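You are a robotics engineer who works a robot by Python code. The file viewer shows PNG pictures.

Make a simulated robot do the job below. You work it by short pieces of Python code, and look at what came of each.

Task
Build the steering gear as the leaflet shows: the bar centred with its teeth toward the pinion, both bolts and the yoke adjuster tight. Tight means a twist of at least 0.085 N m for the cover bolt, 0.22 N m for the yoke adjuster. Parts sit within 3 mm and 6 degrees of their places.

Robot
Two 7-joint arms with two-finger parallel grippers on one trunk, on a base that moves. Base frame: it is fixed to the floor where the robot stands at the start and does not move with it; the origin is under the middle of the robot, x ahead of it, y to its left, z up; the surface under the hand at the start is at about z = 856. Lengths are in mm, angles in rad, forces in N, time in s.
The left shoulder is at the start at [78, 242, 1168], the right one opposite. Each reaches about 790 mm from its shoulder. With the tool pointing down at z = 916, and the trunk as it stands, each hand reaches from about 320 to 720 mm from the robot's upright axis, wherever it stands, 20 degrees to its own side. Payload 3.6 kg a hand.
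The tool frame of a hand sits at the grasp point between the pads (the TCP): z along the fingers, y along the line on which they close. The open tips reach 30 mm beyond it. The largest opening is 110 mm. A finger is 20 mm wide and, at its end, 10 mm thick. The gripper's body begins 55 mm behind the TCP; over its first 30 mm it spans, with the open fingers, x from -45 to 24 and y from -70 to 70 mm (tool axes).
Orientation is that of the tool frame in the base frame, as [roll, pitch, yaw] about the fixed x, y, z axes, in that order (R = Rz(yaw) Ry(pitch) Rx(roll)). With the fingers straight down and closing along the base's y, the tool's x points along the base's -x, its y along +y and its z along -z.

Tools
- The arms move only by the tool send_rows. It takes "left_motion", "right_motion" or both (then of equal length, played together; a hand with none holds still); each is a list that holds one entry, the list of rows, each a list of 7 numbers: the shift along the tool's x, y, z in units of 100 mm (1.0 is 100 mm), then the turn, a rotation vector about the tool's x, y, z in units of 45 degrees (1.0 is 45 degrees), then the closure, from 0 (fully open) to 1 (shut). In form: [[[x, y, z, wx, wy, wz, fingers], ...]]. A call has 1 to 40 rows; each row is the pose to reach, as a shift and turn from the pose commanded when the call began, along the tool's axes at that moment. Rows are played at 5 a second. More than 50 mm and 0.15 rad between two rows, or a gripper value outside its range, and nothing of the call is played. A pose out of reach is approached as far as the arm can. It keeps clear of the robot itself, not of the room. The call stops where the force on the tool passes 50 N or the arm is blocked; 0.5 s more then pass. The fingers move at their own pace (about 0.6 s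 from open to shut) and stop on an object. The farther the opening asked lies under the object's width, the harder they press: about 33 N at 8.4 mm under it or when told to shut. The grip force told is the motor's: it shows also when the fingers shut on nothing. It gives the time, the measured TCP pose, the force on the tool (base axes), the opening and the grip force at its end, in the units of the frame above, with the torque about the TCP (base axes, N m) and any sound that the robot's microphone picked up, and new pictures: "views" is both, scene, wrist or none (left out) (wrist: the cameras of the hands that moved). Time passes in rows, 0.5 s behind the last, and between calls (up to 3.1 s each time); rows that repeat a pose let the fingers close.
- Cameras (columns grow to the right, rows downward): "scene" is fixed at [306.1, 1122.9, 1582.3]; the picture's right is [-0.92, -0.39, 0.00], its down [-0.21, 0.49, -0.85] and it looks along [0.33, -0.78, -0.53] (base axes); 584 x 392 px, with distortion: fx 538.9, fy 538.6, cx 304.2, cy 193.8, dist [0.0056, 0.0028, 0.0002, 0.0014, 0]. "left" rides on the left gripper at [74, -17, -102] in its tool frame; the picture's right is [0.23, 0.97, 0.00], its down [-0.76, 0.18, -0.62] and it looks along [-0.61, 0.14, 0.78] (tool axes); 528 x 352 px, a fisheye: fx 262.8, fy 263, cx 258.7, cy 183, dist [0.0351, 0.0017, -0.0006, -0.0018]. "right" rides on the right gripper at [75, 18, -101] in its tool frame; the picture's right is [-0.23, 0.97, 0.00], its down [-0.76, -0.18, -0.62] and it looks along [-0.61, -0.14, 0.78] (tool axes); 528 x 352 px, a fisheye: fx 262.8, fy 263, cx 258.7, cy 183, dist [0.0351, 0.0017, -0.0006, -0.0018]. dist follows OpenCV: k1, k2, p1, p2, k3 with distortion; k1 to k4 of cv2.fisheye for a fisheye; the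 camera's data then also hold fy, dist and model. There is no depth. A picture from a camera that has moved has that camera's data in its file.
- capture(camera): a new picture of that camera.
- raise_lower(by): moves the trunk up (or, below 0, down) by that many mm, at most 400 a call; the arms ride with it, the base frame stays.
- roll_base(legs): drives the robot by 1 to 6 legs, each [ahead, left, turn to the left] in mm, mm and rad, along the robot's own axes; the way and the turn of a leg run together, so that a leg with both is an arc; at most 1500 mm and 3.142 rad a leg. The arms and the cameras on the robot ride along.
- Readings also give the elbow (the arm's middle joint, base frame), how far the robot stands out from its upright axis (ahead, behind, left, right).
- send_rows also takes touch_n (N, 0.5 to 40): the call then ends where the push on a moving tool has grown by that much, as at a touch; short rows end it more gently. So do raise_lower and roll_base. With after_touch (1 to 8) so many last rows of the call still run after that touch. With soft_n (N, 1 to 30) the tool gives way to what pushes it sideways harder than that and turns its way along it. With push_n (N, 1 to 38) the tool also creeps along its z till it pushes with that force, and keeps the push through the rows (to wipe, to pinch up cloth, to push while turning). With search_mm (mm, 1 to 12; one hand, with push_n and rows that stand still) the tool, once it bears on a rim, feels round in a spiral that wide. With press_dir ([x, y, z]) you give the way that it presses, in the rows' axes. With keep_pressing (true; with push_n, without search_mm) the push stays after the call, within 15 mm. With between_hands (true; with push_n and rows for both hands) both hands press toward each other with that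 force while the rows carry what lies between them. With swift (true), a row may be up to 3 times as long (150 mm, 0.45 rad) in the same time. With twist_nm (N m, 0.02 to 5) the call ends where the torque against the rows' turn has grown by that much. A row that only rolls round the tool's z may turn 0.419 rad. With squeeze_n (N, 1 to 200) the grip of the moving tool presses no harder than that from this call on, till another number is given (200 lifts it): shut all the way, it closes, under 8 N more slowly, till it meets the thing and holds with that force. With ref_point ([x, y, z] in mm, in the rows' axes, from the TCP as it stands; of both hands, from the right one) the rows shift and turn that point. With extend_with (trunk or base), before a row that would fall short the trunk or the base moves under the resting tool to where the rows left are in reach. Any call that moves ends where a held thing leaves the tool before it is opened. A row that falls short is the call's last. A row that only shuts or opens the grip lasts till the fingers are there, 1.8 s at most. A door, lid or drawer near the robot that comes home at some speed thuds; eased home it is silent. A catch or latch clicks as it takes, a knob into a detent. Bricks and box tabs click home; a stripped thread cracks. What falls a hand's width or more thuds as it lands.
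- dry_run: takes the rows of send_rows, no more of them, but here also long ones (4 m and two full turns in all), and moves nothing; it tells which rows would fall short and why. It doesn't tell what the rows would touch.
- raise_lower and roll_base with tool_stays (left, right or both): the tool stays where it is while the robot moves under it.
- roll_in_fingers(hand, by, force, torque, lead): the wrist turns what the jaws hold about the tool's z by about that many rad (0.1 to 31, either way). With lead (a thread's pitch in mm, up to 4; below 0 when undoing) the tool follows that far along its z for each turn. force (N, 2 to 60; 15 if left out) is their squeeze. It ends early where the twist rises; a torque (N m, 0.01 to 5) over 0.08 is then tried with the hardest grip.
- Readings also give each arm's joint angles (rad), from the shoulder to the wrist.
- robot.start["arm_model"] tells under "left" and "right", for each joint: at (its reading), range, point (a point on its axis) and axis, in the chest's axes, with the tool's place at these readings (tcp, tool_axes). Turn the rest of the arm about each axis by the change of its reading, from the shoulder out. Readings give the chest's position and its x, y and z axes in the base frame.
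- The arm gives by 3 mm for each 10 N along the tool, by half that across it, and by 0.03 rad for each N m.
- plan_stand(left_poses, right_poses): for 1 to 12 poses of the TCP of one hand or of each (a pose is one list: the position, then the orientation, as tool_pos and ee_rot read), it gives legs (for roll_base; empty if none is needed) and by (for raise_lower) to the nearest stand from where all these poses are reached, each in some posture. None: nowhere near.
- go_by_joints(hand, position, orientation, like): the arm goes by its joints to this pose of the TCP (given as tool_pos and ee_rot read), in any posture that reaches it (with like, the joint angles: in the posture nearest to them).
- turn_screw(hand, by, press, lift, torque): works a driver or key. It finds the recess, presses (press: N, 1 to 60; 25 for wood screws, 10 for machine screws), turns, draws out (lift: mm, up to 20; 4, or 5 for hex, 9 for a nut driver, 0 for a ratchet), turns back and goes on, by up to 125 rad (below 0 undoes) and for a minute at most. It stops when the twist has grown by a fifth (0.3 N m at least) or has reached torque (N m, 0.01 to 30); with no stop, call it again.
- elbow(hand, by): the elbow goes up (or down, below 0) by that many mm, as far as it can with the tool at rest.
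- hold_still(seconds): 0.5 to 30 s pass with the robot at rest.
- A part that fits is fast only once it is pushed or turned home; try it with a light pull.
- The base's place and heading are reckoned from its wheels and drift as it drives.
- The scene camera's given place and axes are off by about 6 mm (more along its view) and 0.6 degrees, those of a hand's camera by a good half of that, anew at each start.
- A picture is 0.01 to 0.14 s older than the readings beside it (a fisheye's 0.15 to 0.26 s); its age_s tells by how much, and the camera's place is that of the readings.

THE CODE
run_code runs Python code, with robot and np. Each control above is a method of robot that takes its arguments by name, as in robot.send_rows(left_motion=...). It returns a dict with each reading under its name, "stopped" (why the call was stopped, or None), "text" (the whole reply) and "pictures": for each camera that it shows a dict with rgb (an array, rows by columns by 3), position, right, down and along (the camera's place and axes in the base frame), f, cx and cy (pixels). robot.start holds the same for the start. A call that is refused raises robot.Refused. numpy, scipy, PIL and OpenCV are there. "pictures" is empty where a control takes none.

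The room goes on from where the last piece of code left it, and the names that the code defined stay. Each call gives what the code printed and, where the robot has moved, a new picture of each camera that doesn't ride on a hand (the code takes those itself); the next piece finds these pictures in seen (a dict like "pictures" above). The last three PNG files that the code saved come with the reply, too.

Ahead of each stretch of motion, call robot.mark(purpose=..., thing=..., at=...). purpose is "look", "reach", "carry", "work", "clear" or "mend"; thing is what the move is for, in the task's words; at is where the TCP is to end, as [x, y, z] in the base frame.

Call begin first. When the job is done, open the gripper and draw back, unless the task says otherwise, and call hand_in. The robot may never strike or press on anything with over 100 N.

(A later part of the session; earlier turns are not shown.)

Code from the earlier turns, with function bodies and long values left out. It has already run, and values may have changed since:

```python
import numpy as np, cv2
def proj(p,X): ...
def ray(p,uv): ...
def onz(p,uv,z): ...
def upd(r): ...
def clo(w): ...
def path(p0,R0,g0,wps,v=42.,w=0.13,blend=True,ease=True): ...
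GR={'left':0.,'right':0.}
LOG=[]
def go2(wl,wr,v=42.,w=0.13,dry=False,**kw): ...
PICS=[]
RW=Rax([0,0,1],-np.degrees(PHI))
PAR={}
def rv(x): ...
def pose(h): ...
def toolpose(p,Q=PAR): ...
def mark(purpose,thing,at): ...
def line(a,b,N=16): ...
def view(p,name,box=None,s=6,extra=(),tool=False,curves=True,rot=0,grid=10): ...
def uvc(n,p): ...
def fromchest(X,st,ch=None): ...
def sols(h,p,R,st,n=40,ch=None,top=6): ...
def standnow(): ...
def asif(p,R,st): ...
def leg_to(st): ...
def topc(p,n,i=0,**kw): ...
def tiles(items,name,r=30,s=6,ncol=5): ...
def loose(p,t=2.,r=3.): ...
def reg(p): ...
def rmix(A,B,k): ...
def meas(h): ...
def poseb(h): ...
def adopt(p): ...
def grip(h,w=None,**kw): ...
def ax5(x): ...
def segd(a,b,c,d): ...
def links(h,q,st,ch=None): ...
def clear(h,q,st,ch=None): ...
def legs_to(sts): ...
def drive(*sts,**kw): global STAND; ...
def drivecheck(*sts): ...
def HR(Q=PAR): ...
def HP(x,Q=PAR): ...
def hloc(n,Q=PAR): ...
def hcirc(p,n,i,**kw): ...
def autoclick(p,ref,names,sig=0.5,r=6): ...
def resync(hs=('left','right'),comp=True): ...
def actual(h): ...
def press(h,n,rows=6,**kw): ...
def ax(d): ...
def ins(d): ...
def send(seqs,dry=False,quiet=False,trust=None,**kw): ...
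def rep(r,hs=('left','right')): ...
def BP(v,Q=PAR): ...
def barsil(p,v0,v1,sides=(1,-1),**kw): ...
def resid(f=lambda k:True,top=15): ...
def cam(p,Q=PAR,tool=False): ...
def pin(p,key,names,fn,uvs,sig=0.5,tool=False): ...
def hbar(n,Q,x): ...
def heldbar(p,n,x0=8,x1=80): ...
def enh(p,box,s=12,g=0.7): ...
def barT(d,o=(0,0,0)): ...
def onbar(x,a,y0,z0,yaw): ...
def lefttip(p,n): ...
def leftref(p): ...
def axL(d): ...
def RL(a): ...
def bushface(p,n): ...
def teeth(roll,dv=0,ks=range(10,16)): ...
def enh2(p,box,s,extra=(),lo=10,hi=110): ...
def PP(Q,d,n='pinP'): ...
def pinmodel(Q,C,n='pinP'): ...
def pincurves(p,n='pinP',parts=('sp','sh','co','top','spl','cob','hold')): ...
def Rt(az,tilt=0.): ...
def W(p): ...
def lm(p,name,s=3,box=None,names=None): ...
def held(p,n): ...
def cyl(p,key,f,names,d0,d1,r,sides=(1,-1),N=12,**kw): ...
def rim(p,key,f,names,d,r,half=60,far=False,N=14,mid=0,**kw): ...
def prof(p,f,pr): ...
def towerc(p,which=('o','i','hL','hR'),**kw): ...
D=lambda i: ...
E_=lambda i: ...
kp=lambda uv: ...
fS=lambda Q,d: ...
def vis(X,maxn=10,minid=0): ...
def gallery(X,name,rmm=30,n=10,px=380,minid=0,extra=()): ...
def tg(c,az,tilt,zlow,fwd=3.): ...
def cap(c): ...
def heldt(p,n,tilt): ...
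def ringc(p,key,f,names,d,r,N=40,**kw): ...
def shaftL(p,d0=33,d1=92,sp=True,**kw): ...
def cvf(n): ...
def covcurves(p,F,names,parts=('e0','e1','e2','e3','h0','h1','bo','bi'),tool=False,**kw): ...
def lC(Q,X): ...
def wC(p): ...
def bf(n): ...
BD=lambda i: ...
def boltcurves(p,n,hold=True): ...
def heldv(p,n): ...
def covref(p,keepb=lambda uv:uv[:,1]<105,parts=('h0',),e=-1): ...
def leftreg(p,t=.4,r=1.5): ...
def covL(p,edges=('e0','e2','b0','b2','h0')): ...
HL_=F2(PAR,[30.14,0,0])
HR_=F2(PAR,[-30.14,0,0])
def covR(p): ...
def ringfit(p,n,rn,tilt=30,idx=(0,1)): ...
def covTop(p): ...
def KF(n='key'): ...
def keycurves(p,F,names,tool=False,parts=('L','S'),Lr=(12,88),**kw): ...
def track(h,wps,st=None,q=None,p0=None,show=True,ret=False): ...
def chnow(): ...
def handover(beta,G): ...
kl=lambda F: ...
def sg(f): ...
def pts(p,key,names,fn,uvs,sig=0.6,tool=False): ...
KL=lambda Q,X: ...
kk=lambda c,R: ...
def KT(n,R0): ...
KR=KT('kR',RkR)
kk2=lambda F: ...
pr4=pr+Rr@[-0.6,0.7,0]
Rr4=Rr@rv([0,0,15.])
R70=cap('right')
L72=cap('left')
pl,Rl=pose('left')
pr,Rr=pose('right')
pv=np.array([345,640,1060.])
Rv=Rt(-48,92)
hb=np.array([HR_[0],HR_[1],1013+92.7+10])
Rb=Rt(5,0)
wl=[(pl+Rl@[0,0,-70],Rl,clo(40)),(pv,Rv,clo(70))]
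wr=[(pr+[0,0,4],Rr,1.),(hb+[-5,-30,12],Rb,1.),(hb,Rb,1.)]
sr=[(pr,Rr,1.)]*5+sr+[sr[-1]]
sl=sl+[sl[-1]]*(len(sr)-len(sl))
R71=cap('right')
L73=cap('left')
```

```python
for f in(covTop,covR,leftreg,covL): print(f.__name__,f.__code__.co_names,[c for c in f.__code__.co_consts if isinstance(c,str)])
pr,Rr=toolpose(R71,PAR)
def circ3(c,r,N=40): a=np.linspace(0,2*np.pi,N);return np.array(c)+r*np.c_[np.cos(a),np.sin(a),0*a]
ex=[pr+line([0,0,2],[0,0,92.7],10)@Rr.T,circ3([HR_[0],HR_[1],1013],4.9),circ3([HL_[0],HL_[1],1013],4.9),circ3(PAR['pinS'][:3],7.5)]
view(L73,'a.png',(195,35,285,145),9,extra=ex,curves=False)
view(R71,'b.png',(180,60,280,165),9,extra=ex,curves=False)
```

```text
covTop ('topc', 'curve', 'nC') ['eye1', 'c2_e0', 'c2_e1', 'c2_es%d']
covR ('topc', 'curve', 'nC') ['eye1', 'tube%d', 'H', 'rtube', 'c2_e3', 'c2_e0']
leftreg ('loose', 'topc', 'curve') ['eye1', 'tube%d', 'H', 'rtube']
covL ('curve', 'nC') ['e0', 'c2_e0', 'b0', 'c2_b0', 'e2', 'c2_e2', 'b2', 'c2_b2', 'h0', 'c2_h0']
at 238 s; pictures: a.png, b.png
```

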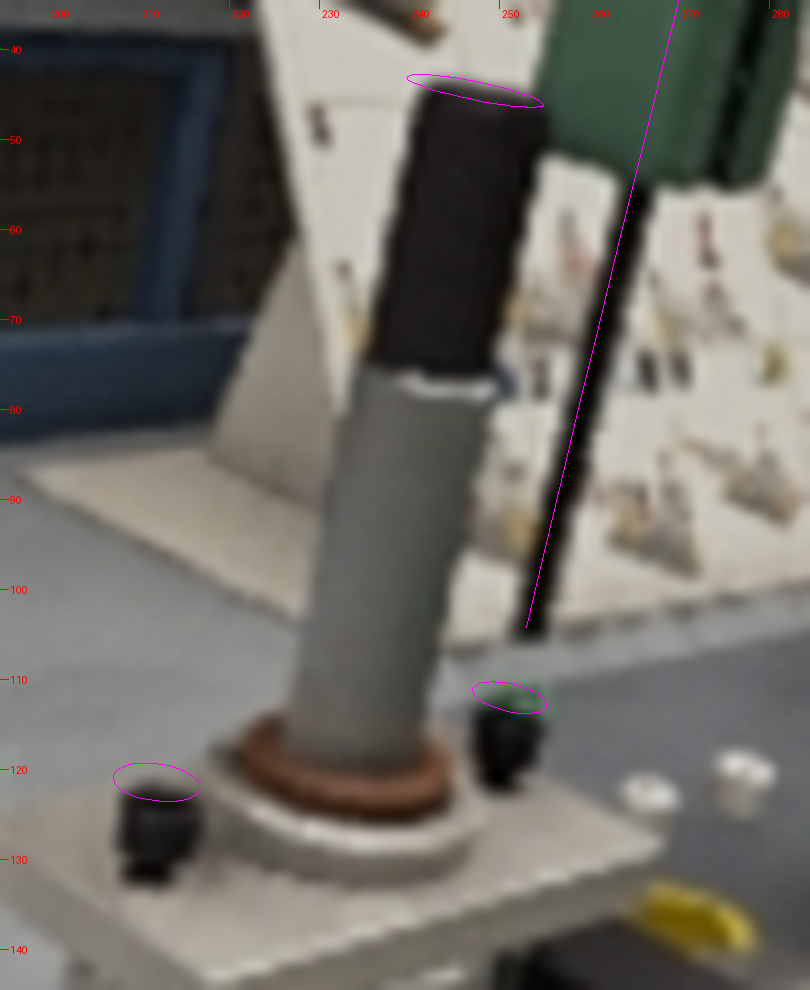

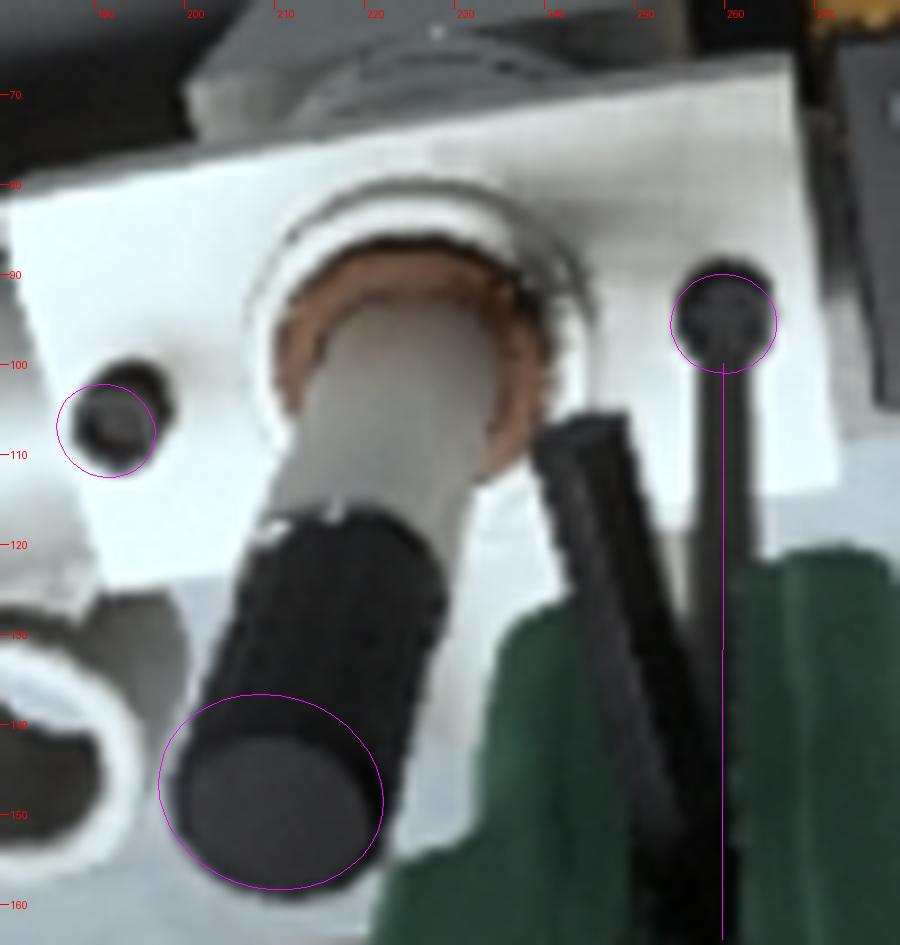

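```python
pr,Rr=pose('right')
p1=np.array([pr[0]+0.7,pr[1]+0.0,pr[2]-5])
mark('work','cover bolt',p1-[0,0,15])
r=send({'right':[(p1,Rb,1.)]},quiet=True)
pb0=pose('right')
r=robot.turn_screw(hand='right',by=70,press=10,lift=5,torque=0.2)
print(r['text']);upd(r);resync(('right',));print(actual('right'))
R72=cap('right');L74=cap('left')
view(L74,'a.png',(195,15,295,145),8,extra=ex[1:],curves=False)
view(R72,'b.png',(150,40,370,200),4,curves=False)
```

```text
time_s: 301.5
left_tool_pos: [545.8, 474.2, 1059.8]
left_ee_rot: [-0.044, -1.535, 1.973]
left_force: [0.4, -0.2, -0.6]
left_mean force: [-0.05, -0.01, -0.07]
left_torque: [0.01, 0.03, -0.05]
left_width: 69.9
left_finger_force: 0.1
left_joint angles: [0.941, 0.728, -0.887, 1.876, 2.503, -0.689, 2.119]
left_elbow: [238.8, 801.7, 1000.9]
right_tool_pos: [612.8, 288.8, 1102.3]
right_ee_rot: [3.136, 0.005, 1.995]
right_force: [0.9, -0.3, 2.2]
right_mean force: [-0.03, -0.08, 2.79]
right_torque: [0.03, -0.01, 0.03]
right_width: 4.4
right_finger_force: 32.9
right_joint angles: [2.154, 0.569, -1.751, 1.623, -1.869, 1.96, -1.37]
right_elbow: [497.8, 22.5, 1275.4]
trunk travel left (down, up): [-282.0, 481.0]
robot x, y, heading: [77.2, 320.8, 0.237]
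stands out: [568.0, 310.0, 510.0, 455.0]
chest position: [139.3, 332.8, 1169.5]
chest axes: [[0.9589, 0.2312, -0.1643], [-0.2344, 0.9722, 0.0001], [0.1598, 0.0384, 0.9864]]
turned: 0.0
stopped: the bit has found no recess
(array([ 473.19,  491.84, 1102.87]), array([[-0.72,  0.7 ,  0.01],
       [ 0.7 ,  0.72,  0.  ],
       [-0.  ,  0.01, -1.  ]]))
at 302 s; pictures: scene, a.png, b.png
```

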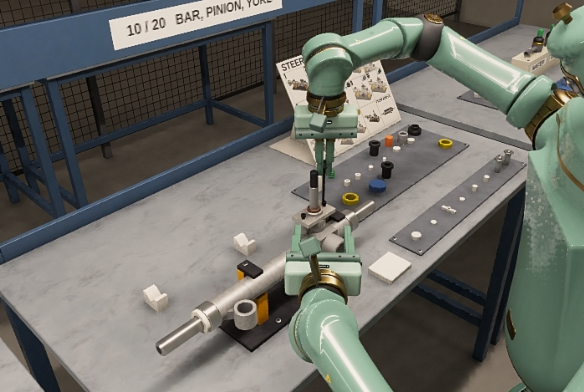

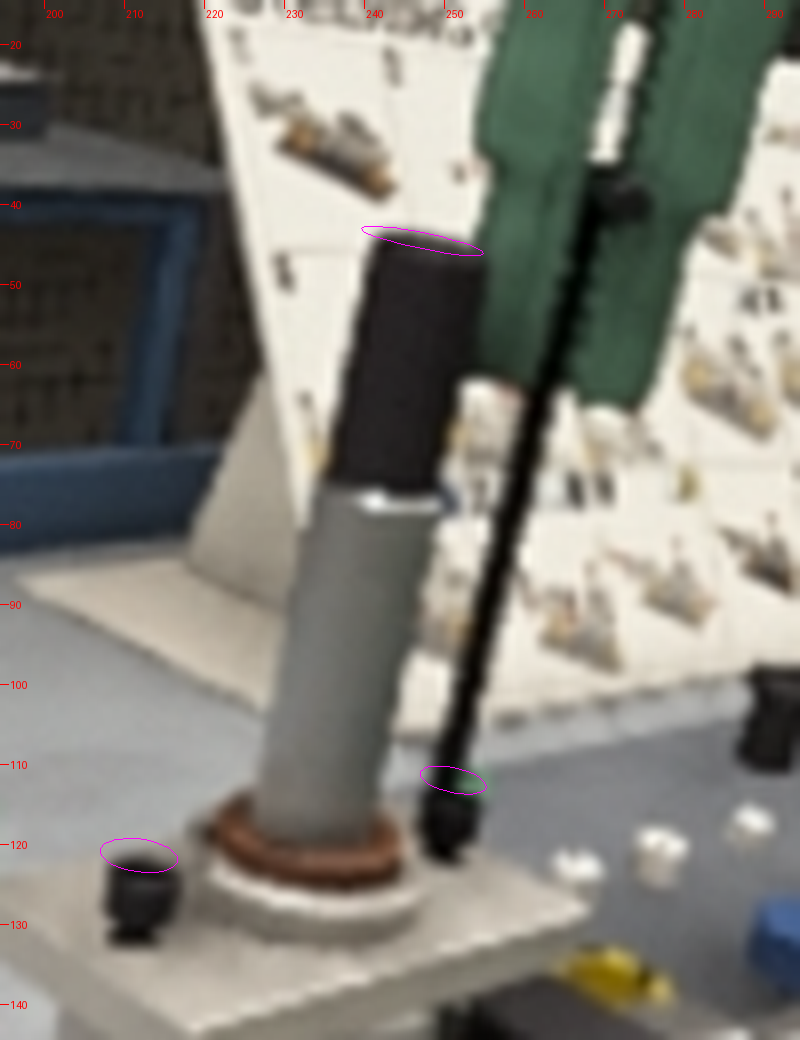

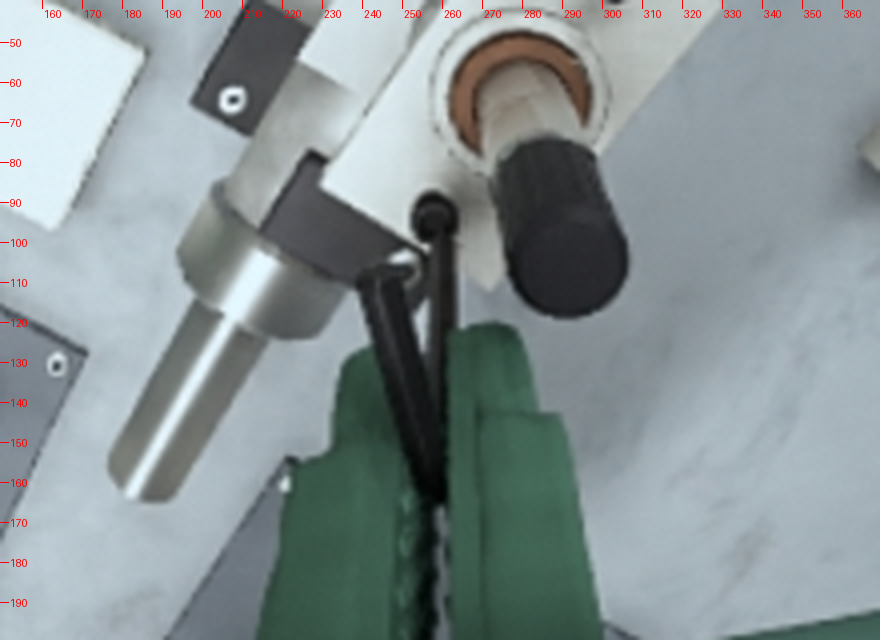

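```python
from PIL import Image
def crop(p,uv,r=14,s=14,gam=0.5,lo=0,hi=120):
    x,y=int(round(uv[0])),int(round(uv[1]));a=p['rgb'][max(y-r,0):y+r,max(x-r,0):x+r].astype(np.float32)
    a=np.clip((a-lo)/(hi-lo),0,1)**gam*255
    a=cv2.resize(a,None,fx=s,fy=s,interpolation=cv2.INTER_CUBIC)
    o=np.zeros((2*r*s,2*r*s,3),np.uint8);o[:a.shape[0],:a.shape[1]]=np.clip(a,0,255);return o
out=[]
for p in PICS:
    if p.get('cam') not in('left','right'): continue
    C=cam(p,PAR,False)
    for nm,X,ok in(('bolt1',PAR['bolt1'],p['id']<130),('bolt2',PAR['bolt2'],p['id']<141),('R',[HR_[0],HR_[1],1012],p['id']>138),('L',[HL_[0],HL_[1],1012],p['id']>146)):
        if not ok: continue
        X=np.array(X[:3],float);uv=proj(C,X[None])[0];d=np.linalg.norm(X-C[0]) if not isinstance(C,dict) else np.linalg.norm(X-C['position'])
        if 15<uv[0]<510 and 15<uv[1]<200 and d<215: out.append((d,p['id'],nm,uv))
out.sort(key=lambda t:t[0]);print([(round(d),i_,n) for d,i_,n,_ in out[:20]])
ims=[crop(PICS[i_],uv,r=16,s=8,gam=.8,hi=110) for d,i_,n,uv in out[:16]]
while len(ims)%4: ims.append(ims[0]*0)
Image.fromarray(np.vstack([np.hstack(ims[k:k+4]) for k in range(0,len(ims),4)])).save('a.png')
```

```text
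[(147, 129, 'bolt1'), (153, 129, 'bolt2'), (154, 149, 'L'), (162, 158, 'L'), (163, 158, 'R'), (163, 160, 'L'), (164, 160, 'R'), (165, 92, 'bolt2'), (166, 91, 'bolt2'), (166, 147, 'L'), (166, 162, 'L'), (167, 162, 'R'), (167, 127, 'bolt1'), (173, 127, 'bolt2'), (186, 92, 'bolt1'), (186, 91, 'bolt1'), (193, 139, 'bolt2'), (197, 147, 'R'), (199, 145, 'R'), (201, 89, 'bolt2')]
at 302 s; pictures: a.png
```

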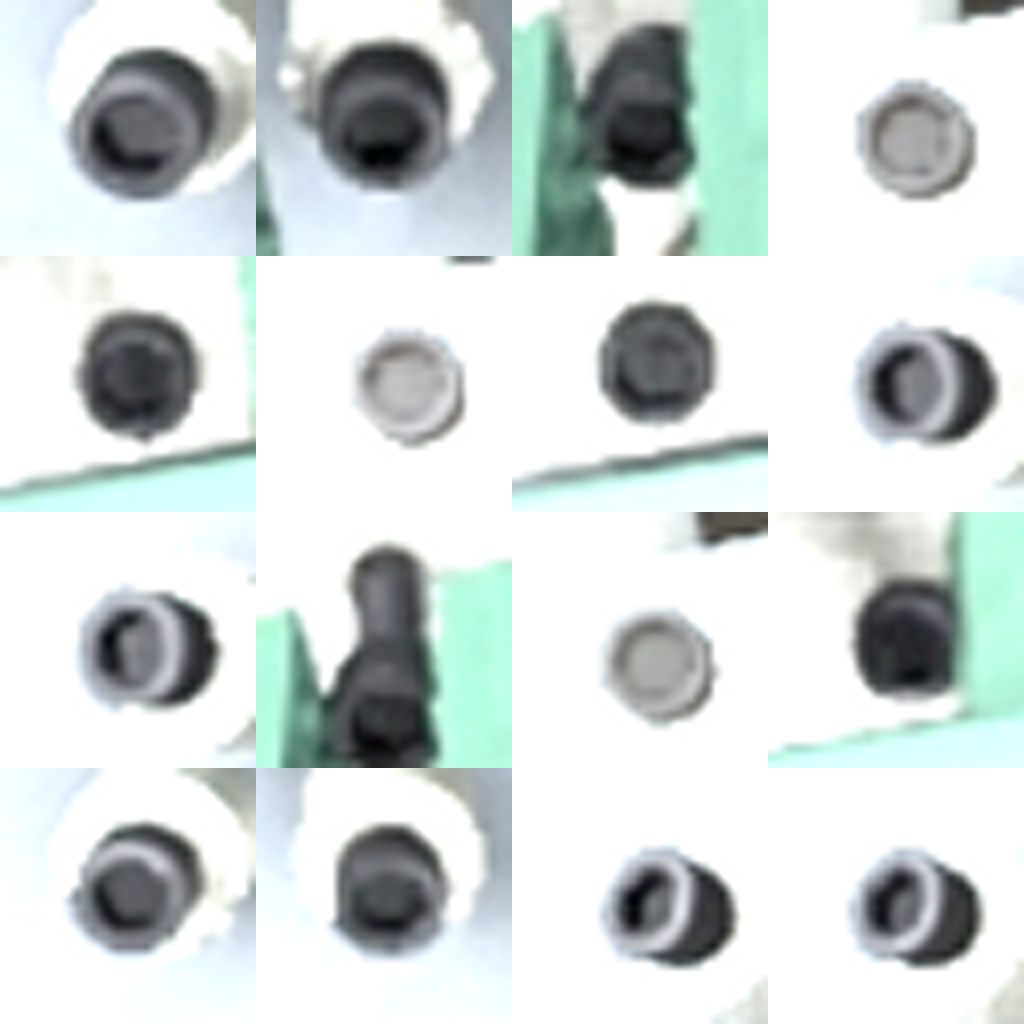

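```python
R73=cap('right');L75=cap('left')
avg=lambda ps:{'rgb':np.mean([p['rgb'].astype(np.float32) for p in ps],0)}
Ra=avg([R72,R73]+[cap('right') for _ in range(3)]);La=avg([L74,L75]+[cap('left') for _ in range(3)])
Image.fromarray(np.hstack([crop(R71,(258,104),r=22,s=11,gam=.8,hi=130),crop(Ra,(258,104),r=22,s=11,gam=.8,hi=130)])).save('a.png')
Image.fromarray(np.hstack([crop(L73,(251,112),r=16,s=15,gam=.6,hi=130),crop(La,(251,112),r=16,s=15,gam=.6,hi=130)])).save('b.png')
Image.fromarray(np.hstack([crop(R71,(252,140),r=40,s=6,gam=.8,hi=110),crop(Ra,(252,140),r=40,s=6,gam=.8,hi=110)])).save('c.png')
print(pose('right'),actual('right'))
```

```text
(array([ 473.19,  491.84, 1102.87]), array([[-0.72,  0.7 ,  0.01],
       [ 0.7 ,  0.72,  0.  ],
       [-0.  ,  0.01, -1.  ]])) (array([ 473.19,  491.84, 1102.87]), array([[-0.72,  0.7 ,  0.01],
       [ 0.7 ,  0.72,  0.  ],
       [-0.  ,  0.01, -1.  ]]))
at 302 s; pictures: a.png, b.png, c.png
```

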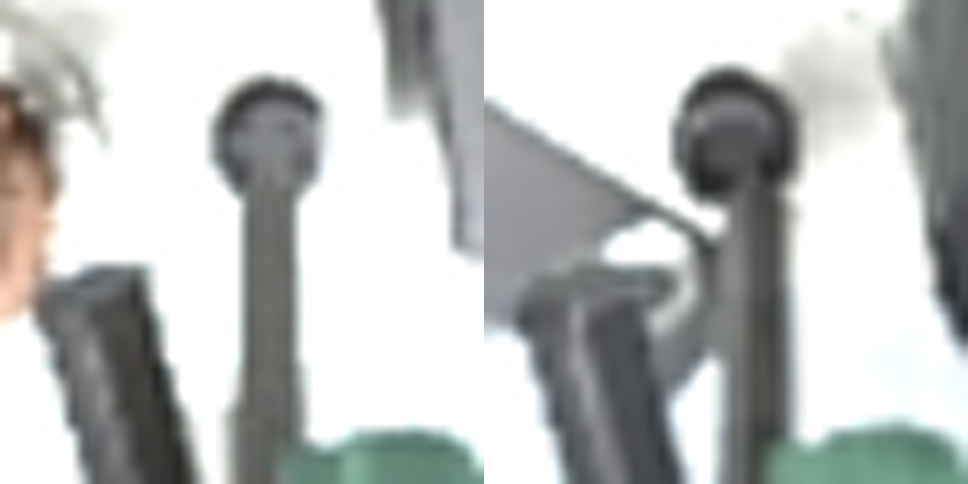

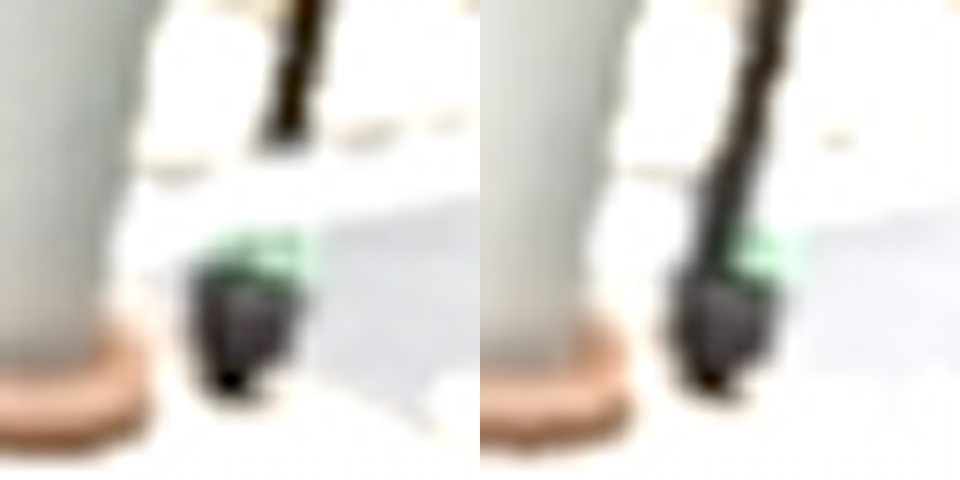

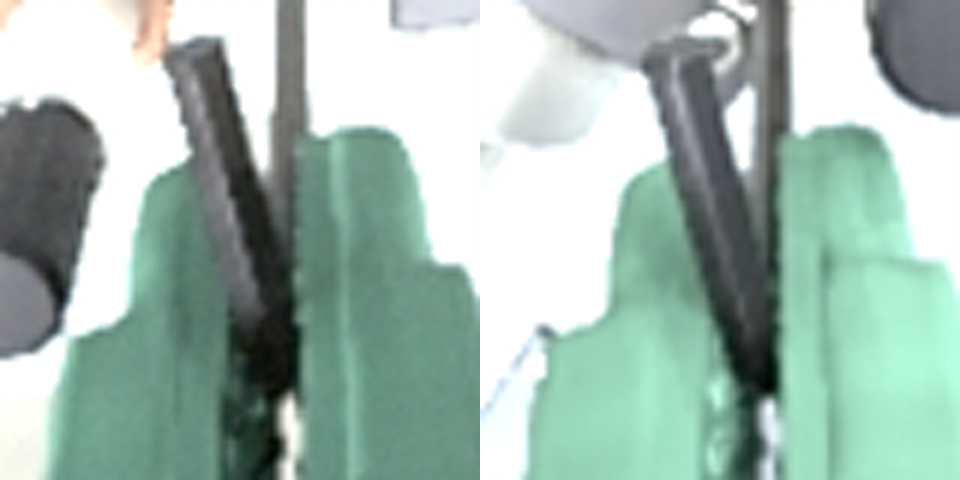

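```python
def tool_at(p,uv,zt):
    C=cam(p,PAR,True);o,d=ray(C,uv) if isinstance(ray(C,uv),tuple) else (None,None)
    return o+d*(zt-o[2])/d[2]
print(type(ray(cam(R73,PAR,True),(258.3,94.2))))
try:
    print(tool_at(R73,(258.3,94.2),92.7))
except Exception as ex:
    print('err',ex);print(onz(cam(R73,PAR,True),(258.3,94.2),92.7))
print(proj(cam(R73,PAR,True),np.array([[0,0,92.7],[2.9,0,92.7]])))
```

```text
<class 'numpy.ndarray'>
err 'NoneType' object is not subscriptable
[ 4.99 -0.14 92.7 ]
[[259.89  99.85]
 [259.07  96.56]]
at 302 s; pictures: none, as the robot has not moved
```

```python
TIP=np.array([0,0,92.7])
pr,Rr=pose('right')
tipT=pr+Rr@TIP+Rr@[4.8,-0.45,0];tipT[2]=1010.3+3
Ra_=Rt(136,0);p1=tipT-Ra_@TIP;print(p1)
mark('mend','cover bolt',p1)
r=send({'right':[(pr+[0,0,3],Rr,1.),(p1,Ra_,1.),(p1,Ra_,1.)]})
def avgp(c,n=4):
    ps=[cap(c) for _ in range(n)];q=ps[0];q['rgb0']=q['rgb'];q['rgb']=np.mean([p['rgb'].astype(np.float32) for p in ps],0).round().astype(np.uint8);return q
R74=avgp('right');L76=avgp('left')
def gview(p,name,box,s,extra=(),tool=False,gam=.7,hi=150):
    q=dict(p);q['rgb']=(np.clip(p['rgb']/hi,0,1)**gam*255).astype(np.uint8);view(q,name,box,s,extra=extra,tool=tool,curves=False)
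gview(R74,'a.png',(243,82,277,116),26,extra=[circ3([0,0,92.7],2.7),circ3([0,0,95.7],4.9)],tool=True)
gview(L76,'b.png',(235,92,269,126),26)
```

```text
[ 470.14  495.01 1106.  ]
  [right] read [ 469.39  493.56 1107.17] est [ 470.06  494.87 1106.12] miss [-0.77 -1.44  1.17] [-0.16 -0.11  0.29] F [-0.14  0.37 -0.5 ]
t 302.5 stopped: None
  right F [-0.14  0.37 -0.5 ] T [-0.   -0.04  0.01] w 4.4 gf 33.6 q [ 2.15  0.56 -1.75  1.61 -1.86  1.97 -1.38]
at 302 s; pictures: scene, a.png, b.png
```

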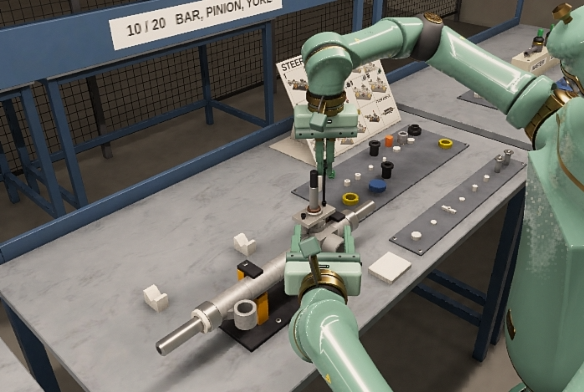

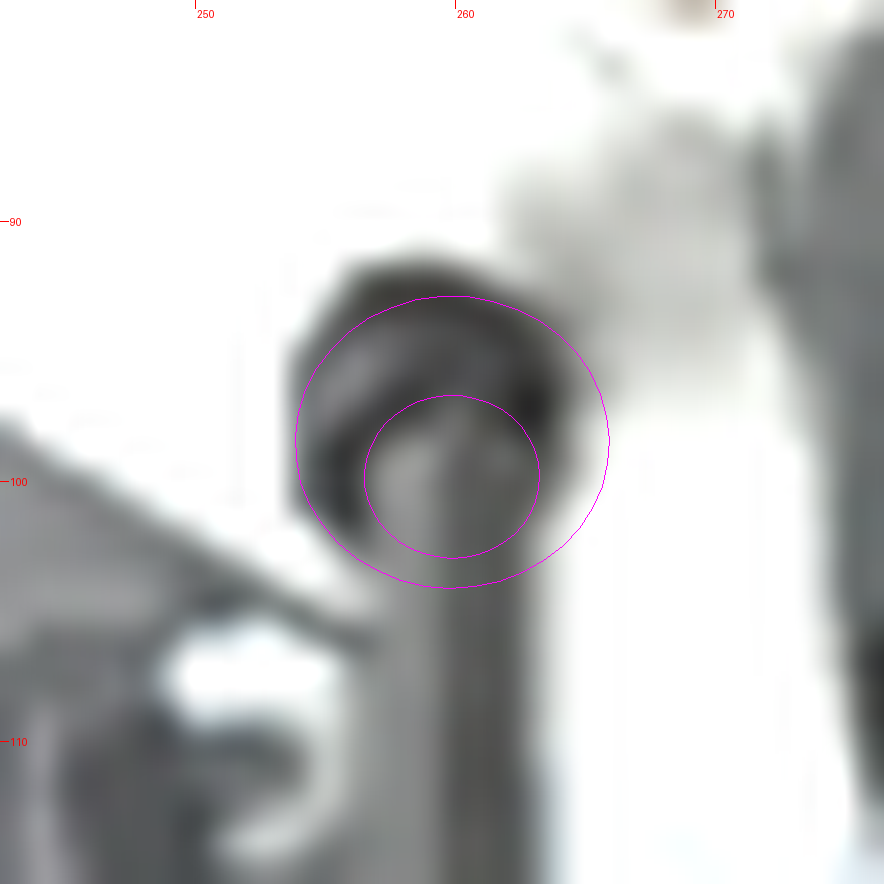

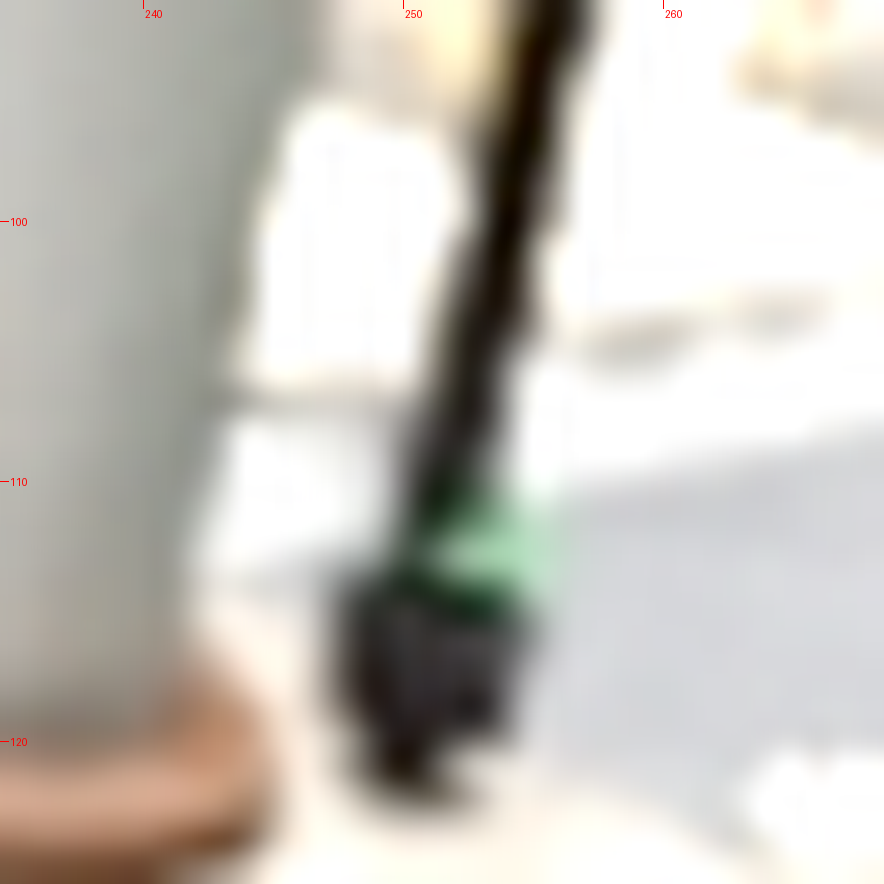

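```python
def turnrows(h,angs,sh=(0,0,0),**kw):
    rows=[[sh[0]/100,sh[1]/100,sh[2]/100,0,0,a/(np.pi/4),GR[h]] for a in angs]
    r=robot.send_rows(**{h+'_motion':[rows]},**kw);upd(r);LOG.append({k:v for k,v in r.items() if k!='pictures'});resync((h,))
    p,R=actual(h);print(' W',p,'az %.0f'%np.degrees(np.arctan2(R[1,0],R[0,0])),'z',R[:,2],'meanF',RW@np.array(r.get(h+'_mean force',[0,0,0])));rep(r,(h,))
    for l in r['text'].split('\n'):
        if 'sound' in l or 'heard' in l: print(l)
    return r
mark('work','cover bolt',p1-[0,0,7])
r=turnrows('right',[0,0,0]+list(np.arange(1,9)*0.15)+[1.2,1.2],sh=(0,-0.5,1.5),push_n=7)
R75=avgp('right');L77=avgp('left')
gview(R75,'a.png',(243,82,277,116),26,extra=[circ3([0,0,92.7],2.7),circ3([0,0,92.7],4.9)],tool=True)
gview(L77,'b.png',(235,92,269,126),26)
```

```text
W [ 469.26  493.08 1099.47] az 67 z [ 0.  0. -1.] meanF [0.   0.87 5.83]
t 305.2 stopped: None
  right F [0.72 0.91 9.  ] T [ 0.07 -0.09  0.01] w 4.4 gf 33.2 q [ 2.08  0.57 -1.66  1.63 -1.96  2.03 -0.18]
at 305 s; pictures: scene, a.png, b.png
```

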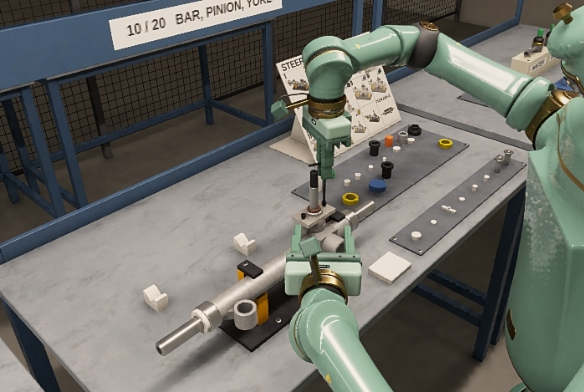

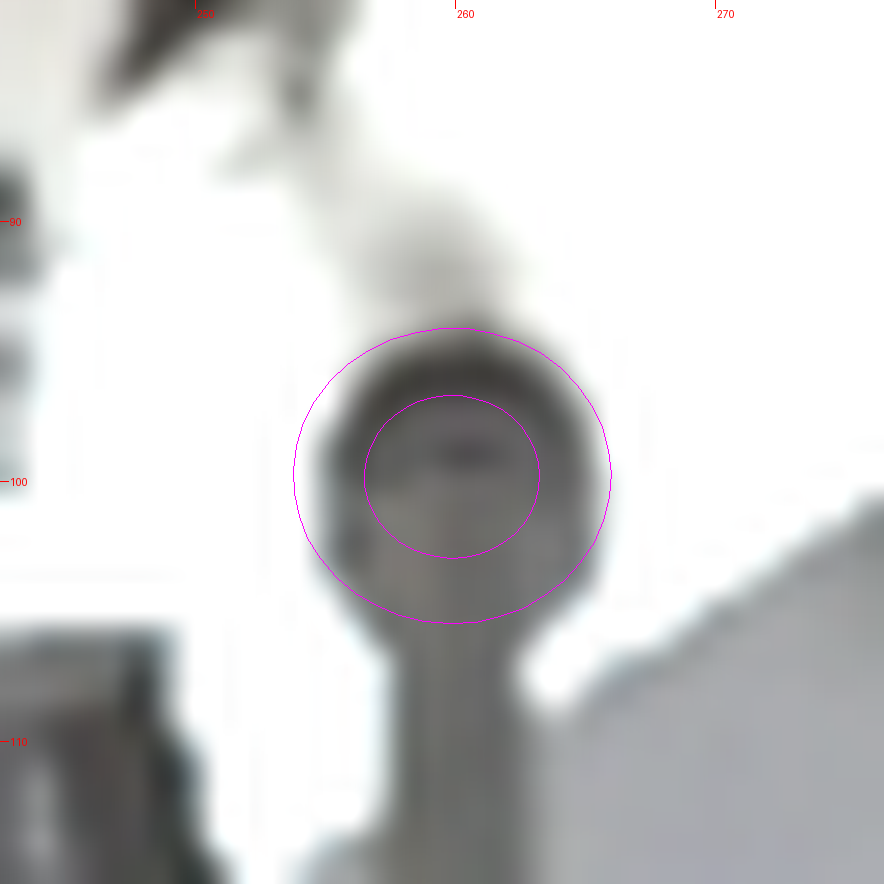

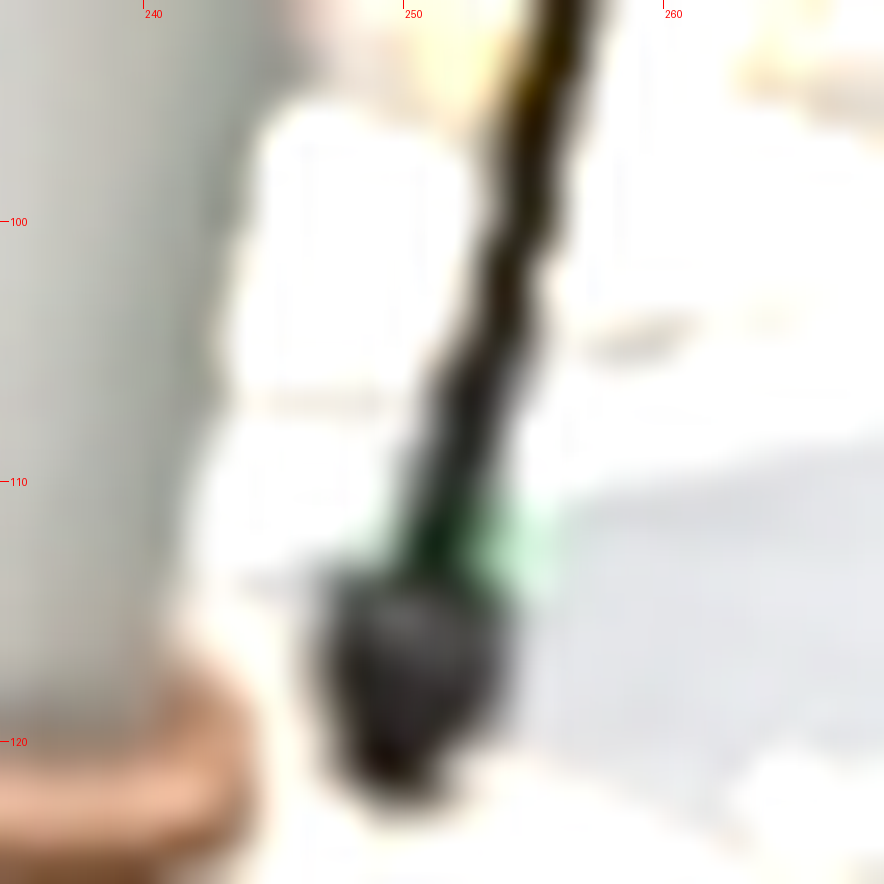

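```python
r=turnrows('right',list(np.arange(1,11)*0.3)+[3.0],push_n=7,twist_nm=0.2)
R76=avgp('right');L78=avgp('left')
gview(R76,'a.png',(243,82,277,116),20,extra=[circ3([0,0,92.7],2.7),circ3([0,0,92.7],4.9)],tool=True)
gview(L78,'b.png',(205,30,285,140),8)
```

```text
W [ 469.67  493.14 1098.97] az -104 z [ 0.   -0.01 -1.  ] meanF [0. 0. 0.]
t 307.7 stopped: None
  right F [0.61 0.66 5.8 ] T [-0.   -0.05  0.01] w 4.4 gf 33.0 q [ 1.86  0.55 -1.35  1.62 -2.34  2.36  2.65]
at 308 s; pictures: scene, a.png, b.png
```

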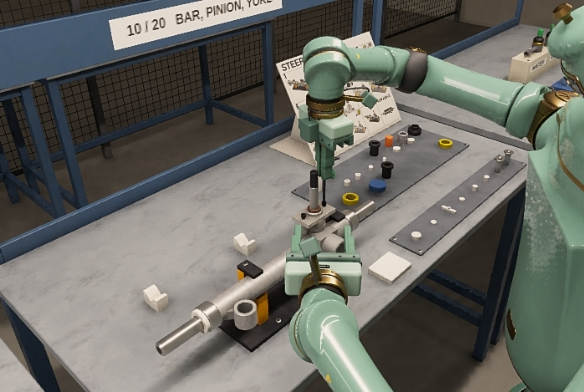

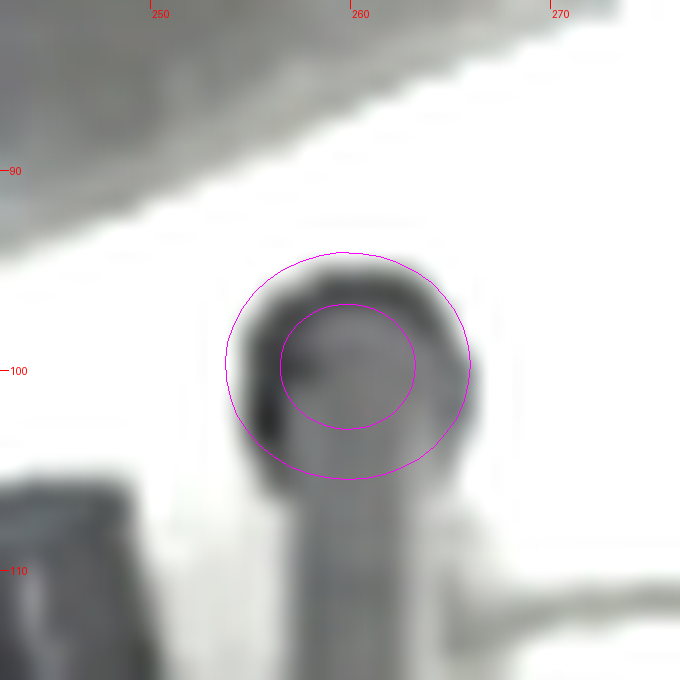

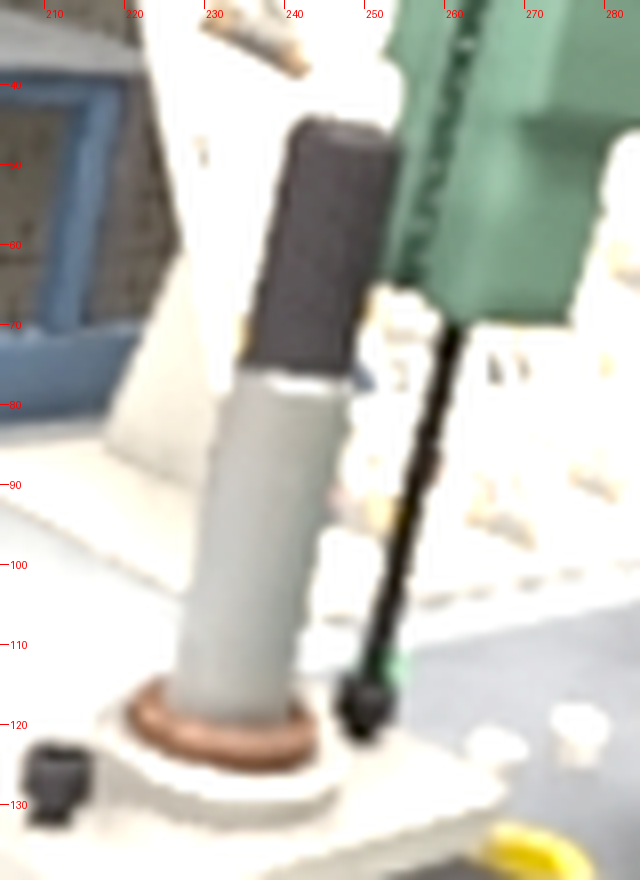

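```python
def azof(h):
    R=actual(h)[1];return np.degrees(np.arctan2(R[1,0],R[0,0]))
def back(h,deg,lift=8.,down=3.,sh=(0,0)):
    a=np.radians(deg);n=int(np.ceil(a/0.41));g=GR[h]
    rows=[[0,0,-lift*.6/100,0,0,0,g],[0,0,-lift/100,0,0,0,g]]+[[0,0,-lift/100,0,0,-a*k/n/(np.pi/4),g] for k in range(1,n+1)]
    rows+=[[sh[0]/100,sh[1]/100,(down-lift)/100,0,0,-a/(np.pi/4),g]]
    r=robot.send_rows(**{h+'_motion':[rows]});upd(r);resync((h,))
    print(' back W',actual(h)[0],'az %.0f'%azof(h),'F',RW@np.array(r[h+'_force']),'q7',r[h+'_joint angles'][6],r['stopped']);return r
def fwd(h,deg,step=.35,tw=0.2,push=7):
    a=np.radians(deg);an=[0,0,0,.08,.2];n=int(np.ceil((a-.2)/step));an+=list(.2+(a-.2)*np.arange(1,n+1)/n)
    return turnrows(h,an[:40],sh=(0,0,2.),push_n=push,twist_nm=tw)
r=back('right',304)
R77=avgp('right',2);gview(R77,'a.png',(243,82,277,116),20,extra=[circ3([0,0,92.7],2.7),circ3([0,0,94.7],4.9)],tool=True)
```

```text
back W [ 469.87  493.97 1101.27] az -161 F [-0.33 -1.94 -1.  ] q7 -2.457 None
at 311 s; pictures: scene, a.png
```

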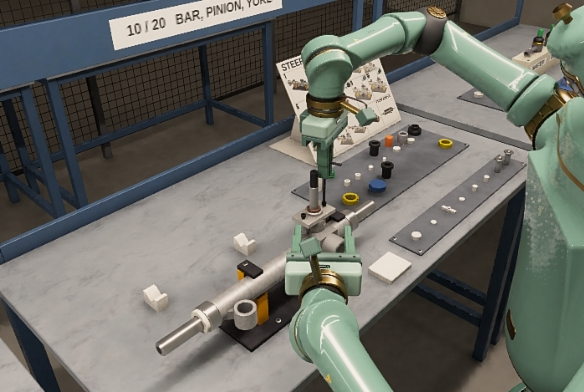

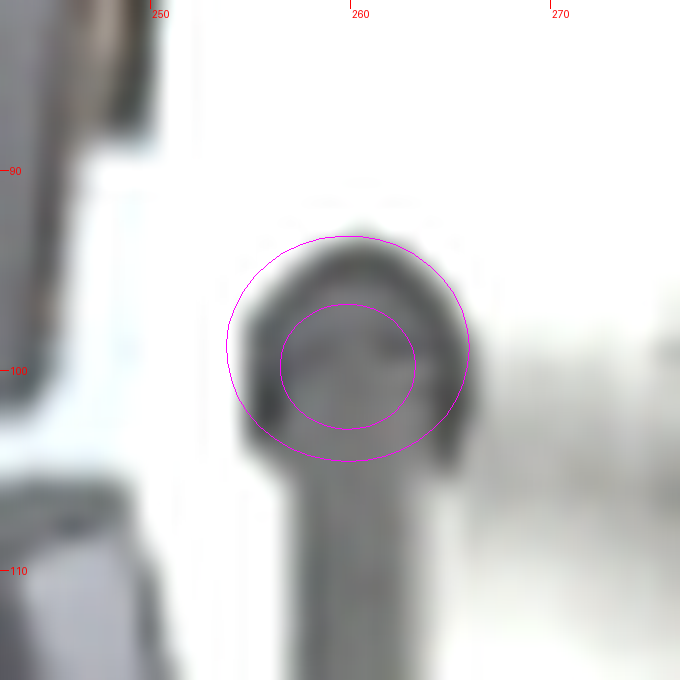

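```python
def fwd(h,deg,step=.35,tw=0.2,push=7,shz=3.,sh=(0,0)):
    a=np.radians(deg);an=[0,0,.08,.2];n=int(np.ceil((a-.2)/step));an+=list(.2+(a-.2)*np.arange(1,n+1)/n)
    return turnrows(h,an[:40],sh=(sh[0],sh[1],shz),push_n=push,twist_nm=tw)
R_=pose('right')[1];s_=R_.T@np.array([0,-0.5,0])
r=fwd('right',312,sh=s_[:2])
L79=avgp('left');gview(L79,'b.png',(200,105,265,140),14)
```

```text
W [ 469.89  494.2  1099.27] az -112 z [ 0.01 -0.   -1.  ] meanF [0. 0. 0.]
t 315.5 stopped: None
  right F [-0.54  0.01  5.  ] T [ 0.01 -0.05  0.06] w 4.4 gf 33.4 q [ 1.89  0.56 -1.4   1.63 -2.26  2.3   2.83]
at 316 s; pictures: scene, b.png
```

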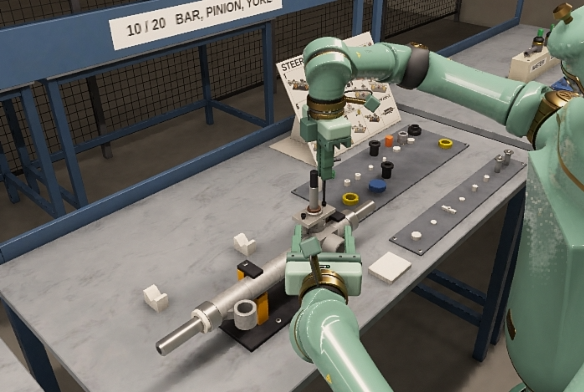

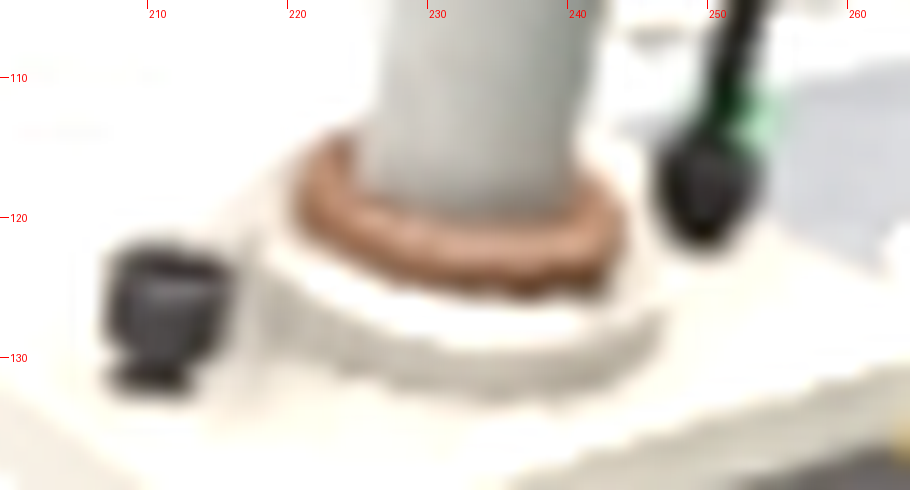

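```python
Image.fromarray(np.hstack([crop(p,(250,118),r=9,s=13,gam=1,hi=220) for p in (L73,L76,L77,L78,L79)])).save('a.png')
Image.fromarray(np.hstack([crop(p,(262,62),r=20,s=12,gam=1,hi=220) for p in (L78,L79)])).save('b.png')
g=lambda p:cv2.cvtColor(p['rgb'],cv2.COLOR_RGB2GRAY).astype(float)
for p in (L73,L76,L77,L78,L79): print(g(p)[111:126,247].round(), g(p)[111:126,252].round())
```

```text
[140. 128.  95.  72.  64.  66.  60.  61.  77.  93. 105. 128. 150. 159. 164.] [108.  87.  82.  37.  25.  22.  14.  12.  11.  33.  67.  68. 107. 142. 151.]
[151. 141. 108.  85.  78.  78.  76.  75.  89. 115. 119. 135. 148. 156. 165.] [ 19.  46.  68.  29.   9.  17.  17.  13.  11.  32.  68.  62.  99. 140. 150.]
[170. 153. 113.  78.  72.  57.  48.  55.  72.  88.  95. 131. 171. 189. 188.] [ 14.  15.  19.  16.  21.  26.  22.  16.  16.  42.  85.  92. 129. 165. 173.]
[168. 157. 118.  79.  60.  51.  35.  25.  43.  77.  92. 124. 149. 161. 165.] [ 14.  16.  20.  19.  20.  29.  25.  16.  15.  35.  73.  91. 119. 144. 151.]
[153. 142. 112.  84.  53.  30.  21.  20.  27.  46.  71. 103. 136. 154. 157.] [ 16.  17.  31.  46.  31.  25.  23.  17.  17.  32.  65.  96. 129. 149. 152.]
at 316 s; pictures: a.png, b.png
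```

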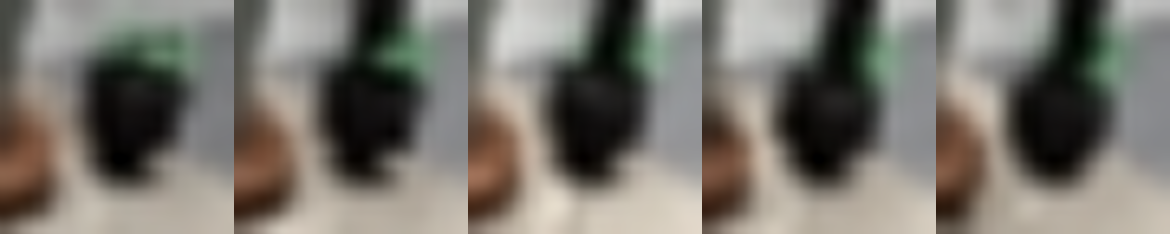

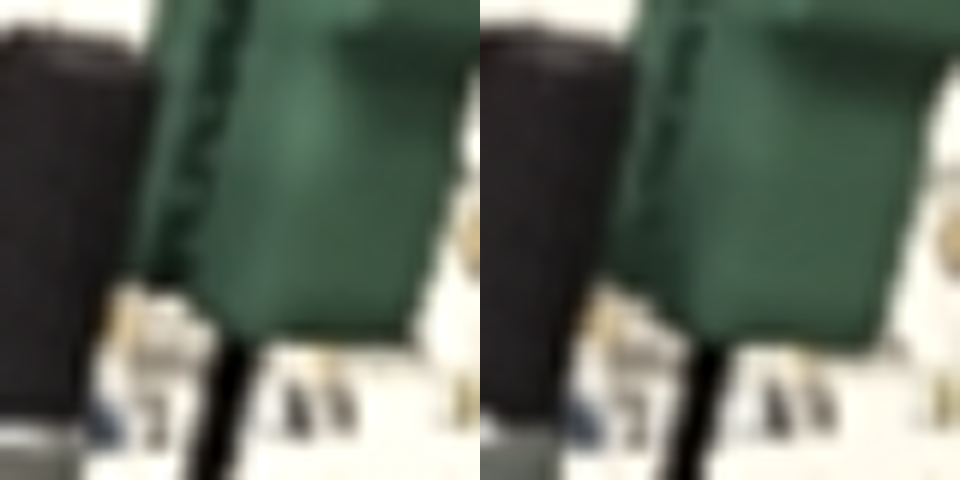

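```python
r=back('right',304,lift=8,down=2)
r=fwd('right',304,step=.25,tw=.15,shz=4)
L80=avgp('left')
Image.fromarray(np.hstack([crop(p,(250,118),r=9,s=13,gam=1,hi=220) for p in (L76,L77,L78,L79,L80)])).save('a.png')
for p in (L79,L80): print(g(p)[111:126,247].round(), g(p)[111:126,252].round())
```

```text
back W [ 469.63  492.69 1100.77] az -169 F [-0.21 -0.29  0.2 ] q7 -2.307 None
 W [ 470.17  493.77 1097.37] az -112 z [ 0.  0. -1.] meanF [0. 0. 0.]
t 324.7 stopped: None
  right F [-0.37  1.25  7.6 ] T [ 0.06 -0.08 -0.02] w 4.4 gf 32.6 q [ 1.92  0.57 -1.44  1.63 -2.21  2.25  2.85]
[153. 142. 112.  84.  53.  30.  21.  20.  27.  46.  71. 103. 136. 154. 157.] [ 16.  17.  31.  46.  31.  25.  23.  17.  17.  32.  65.  96. 129. 149. 152.]
[163. 150. 124. 116.  76.  41.  24.  20.  16.  19.  45.  83. 120. 141. 146.] [ 17.  17.  27.  45.  40.  26.  26.  28.  25.  23.  34.  71. 112. 139. 149.]
at 325 s; pictures: scene, a.png
```

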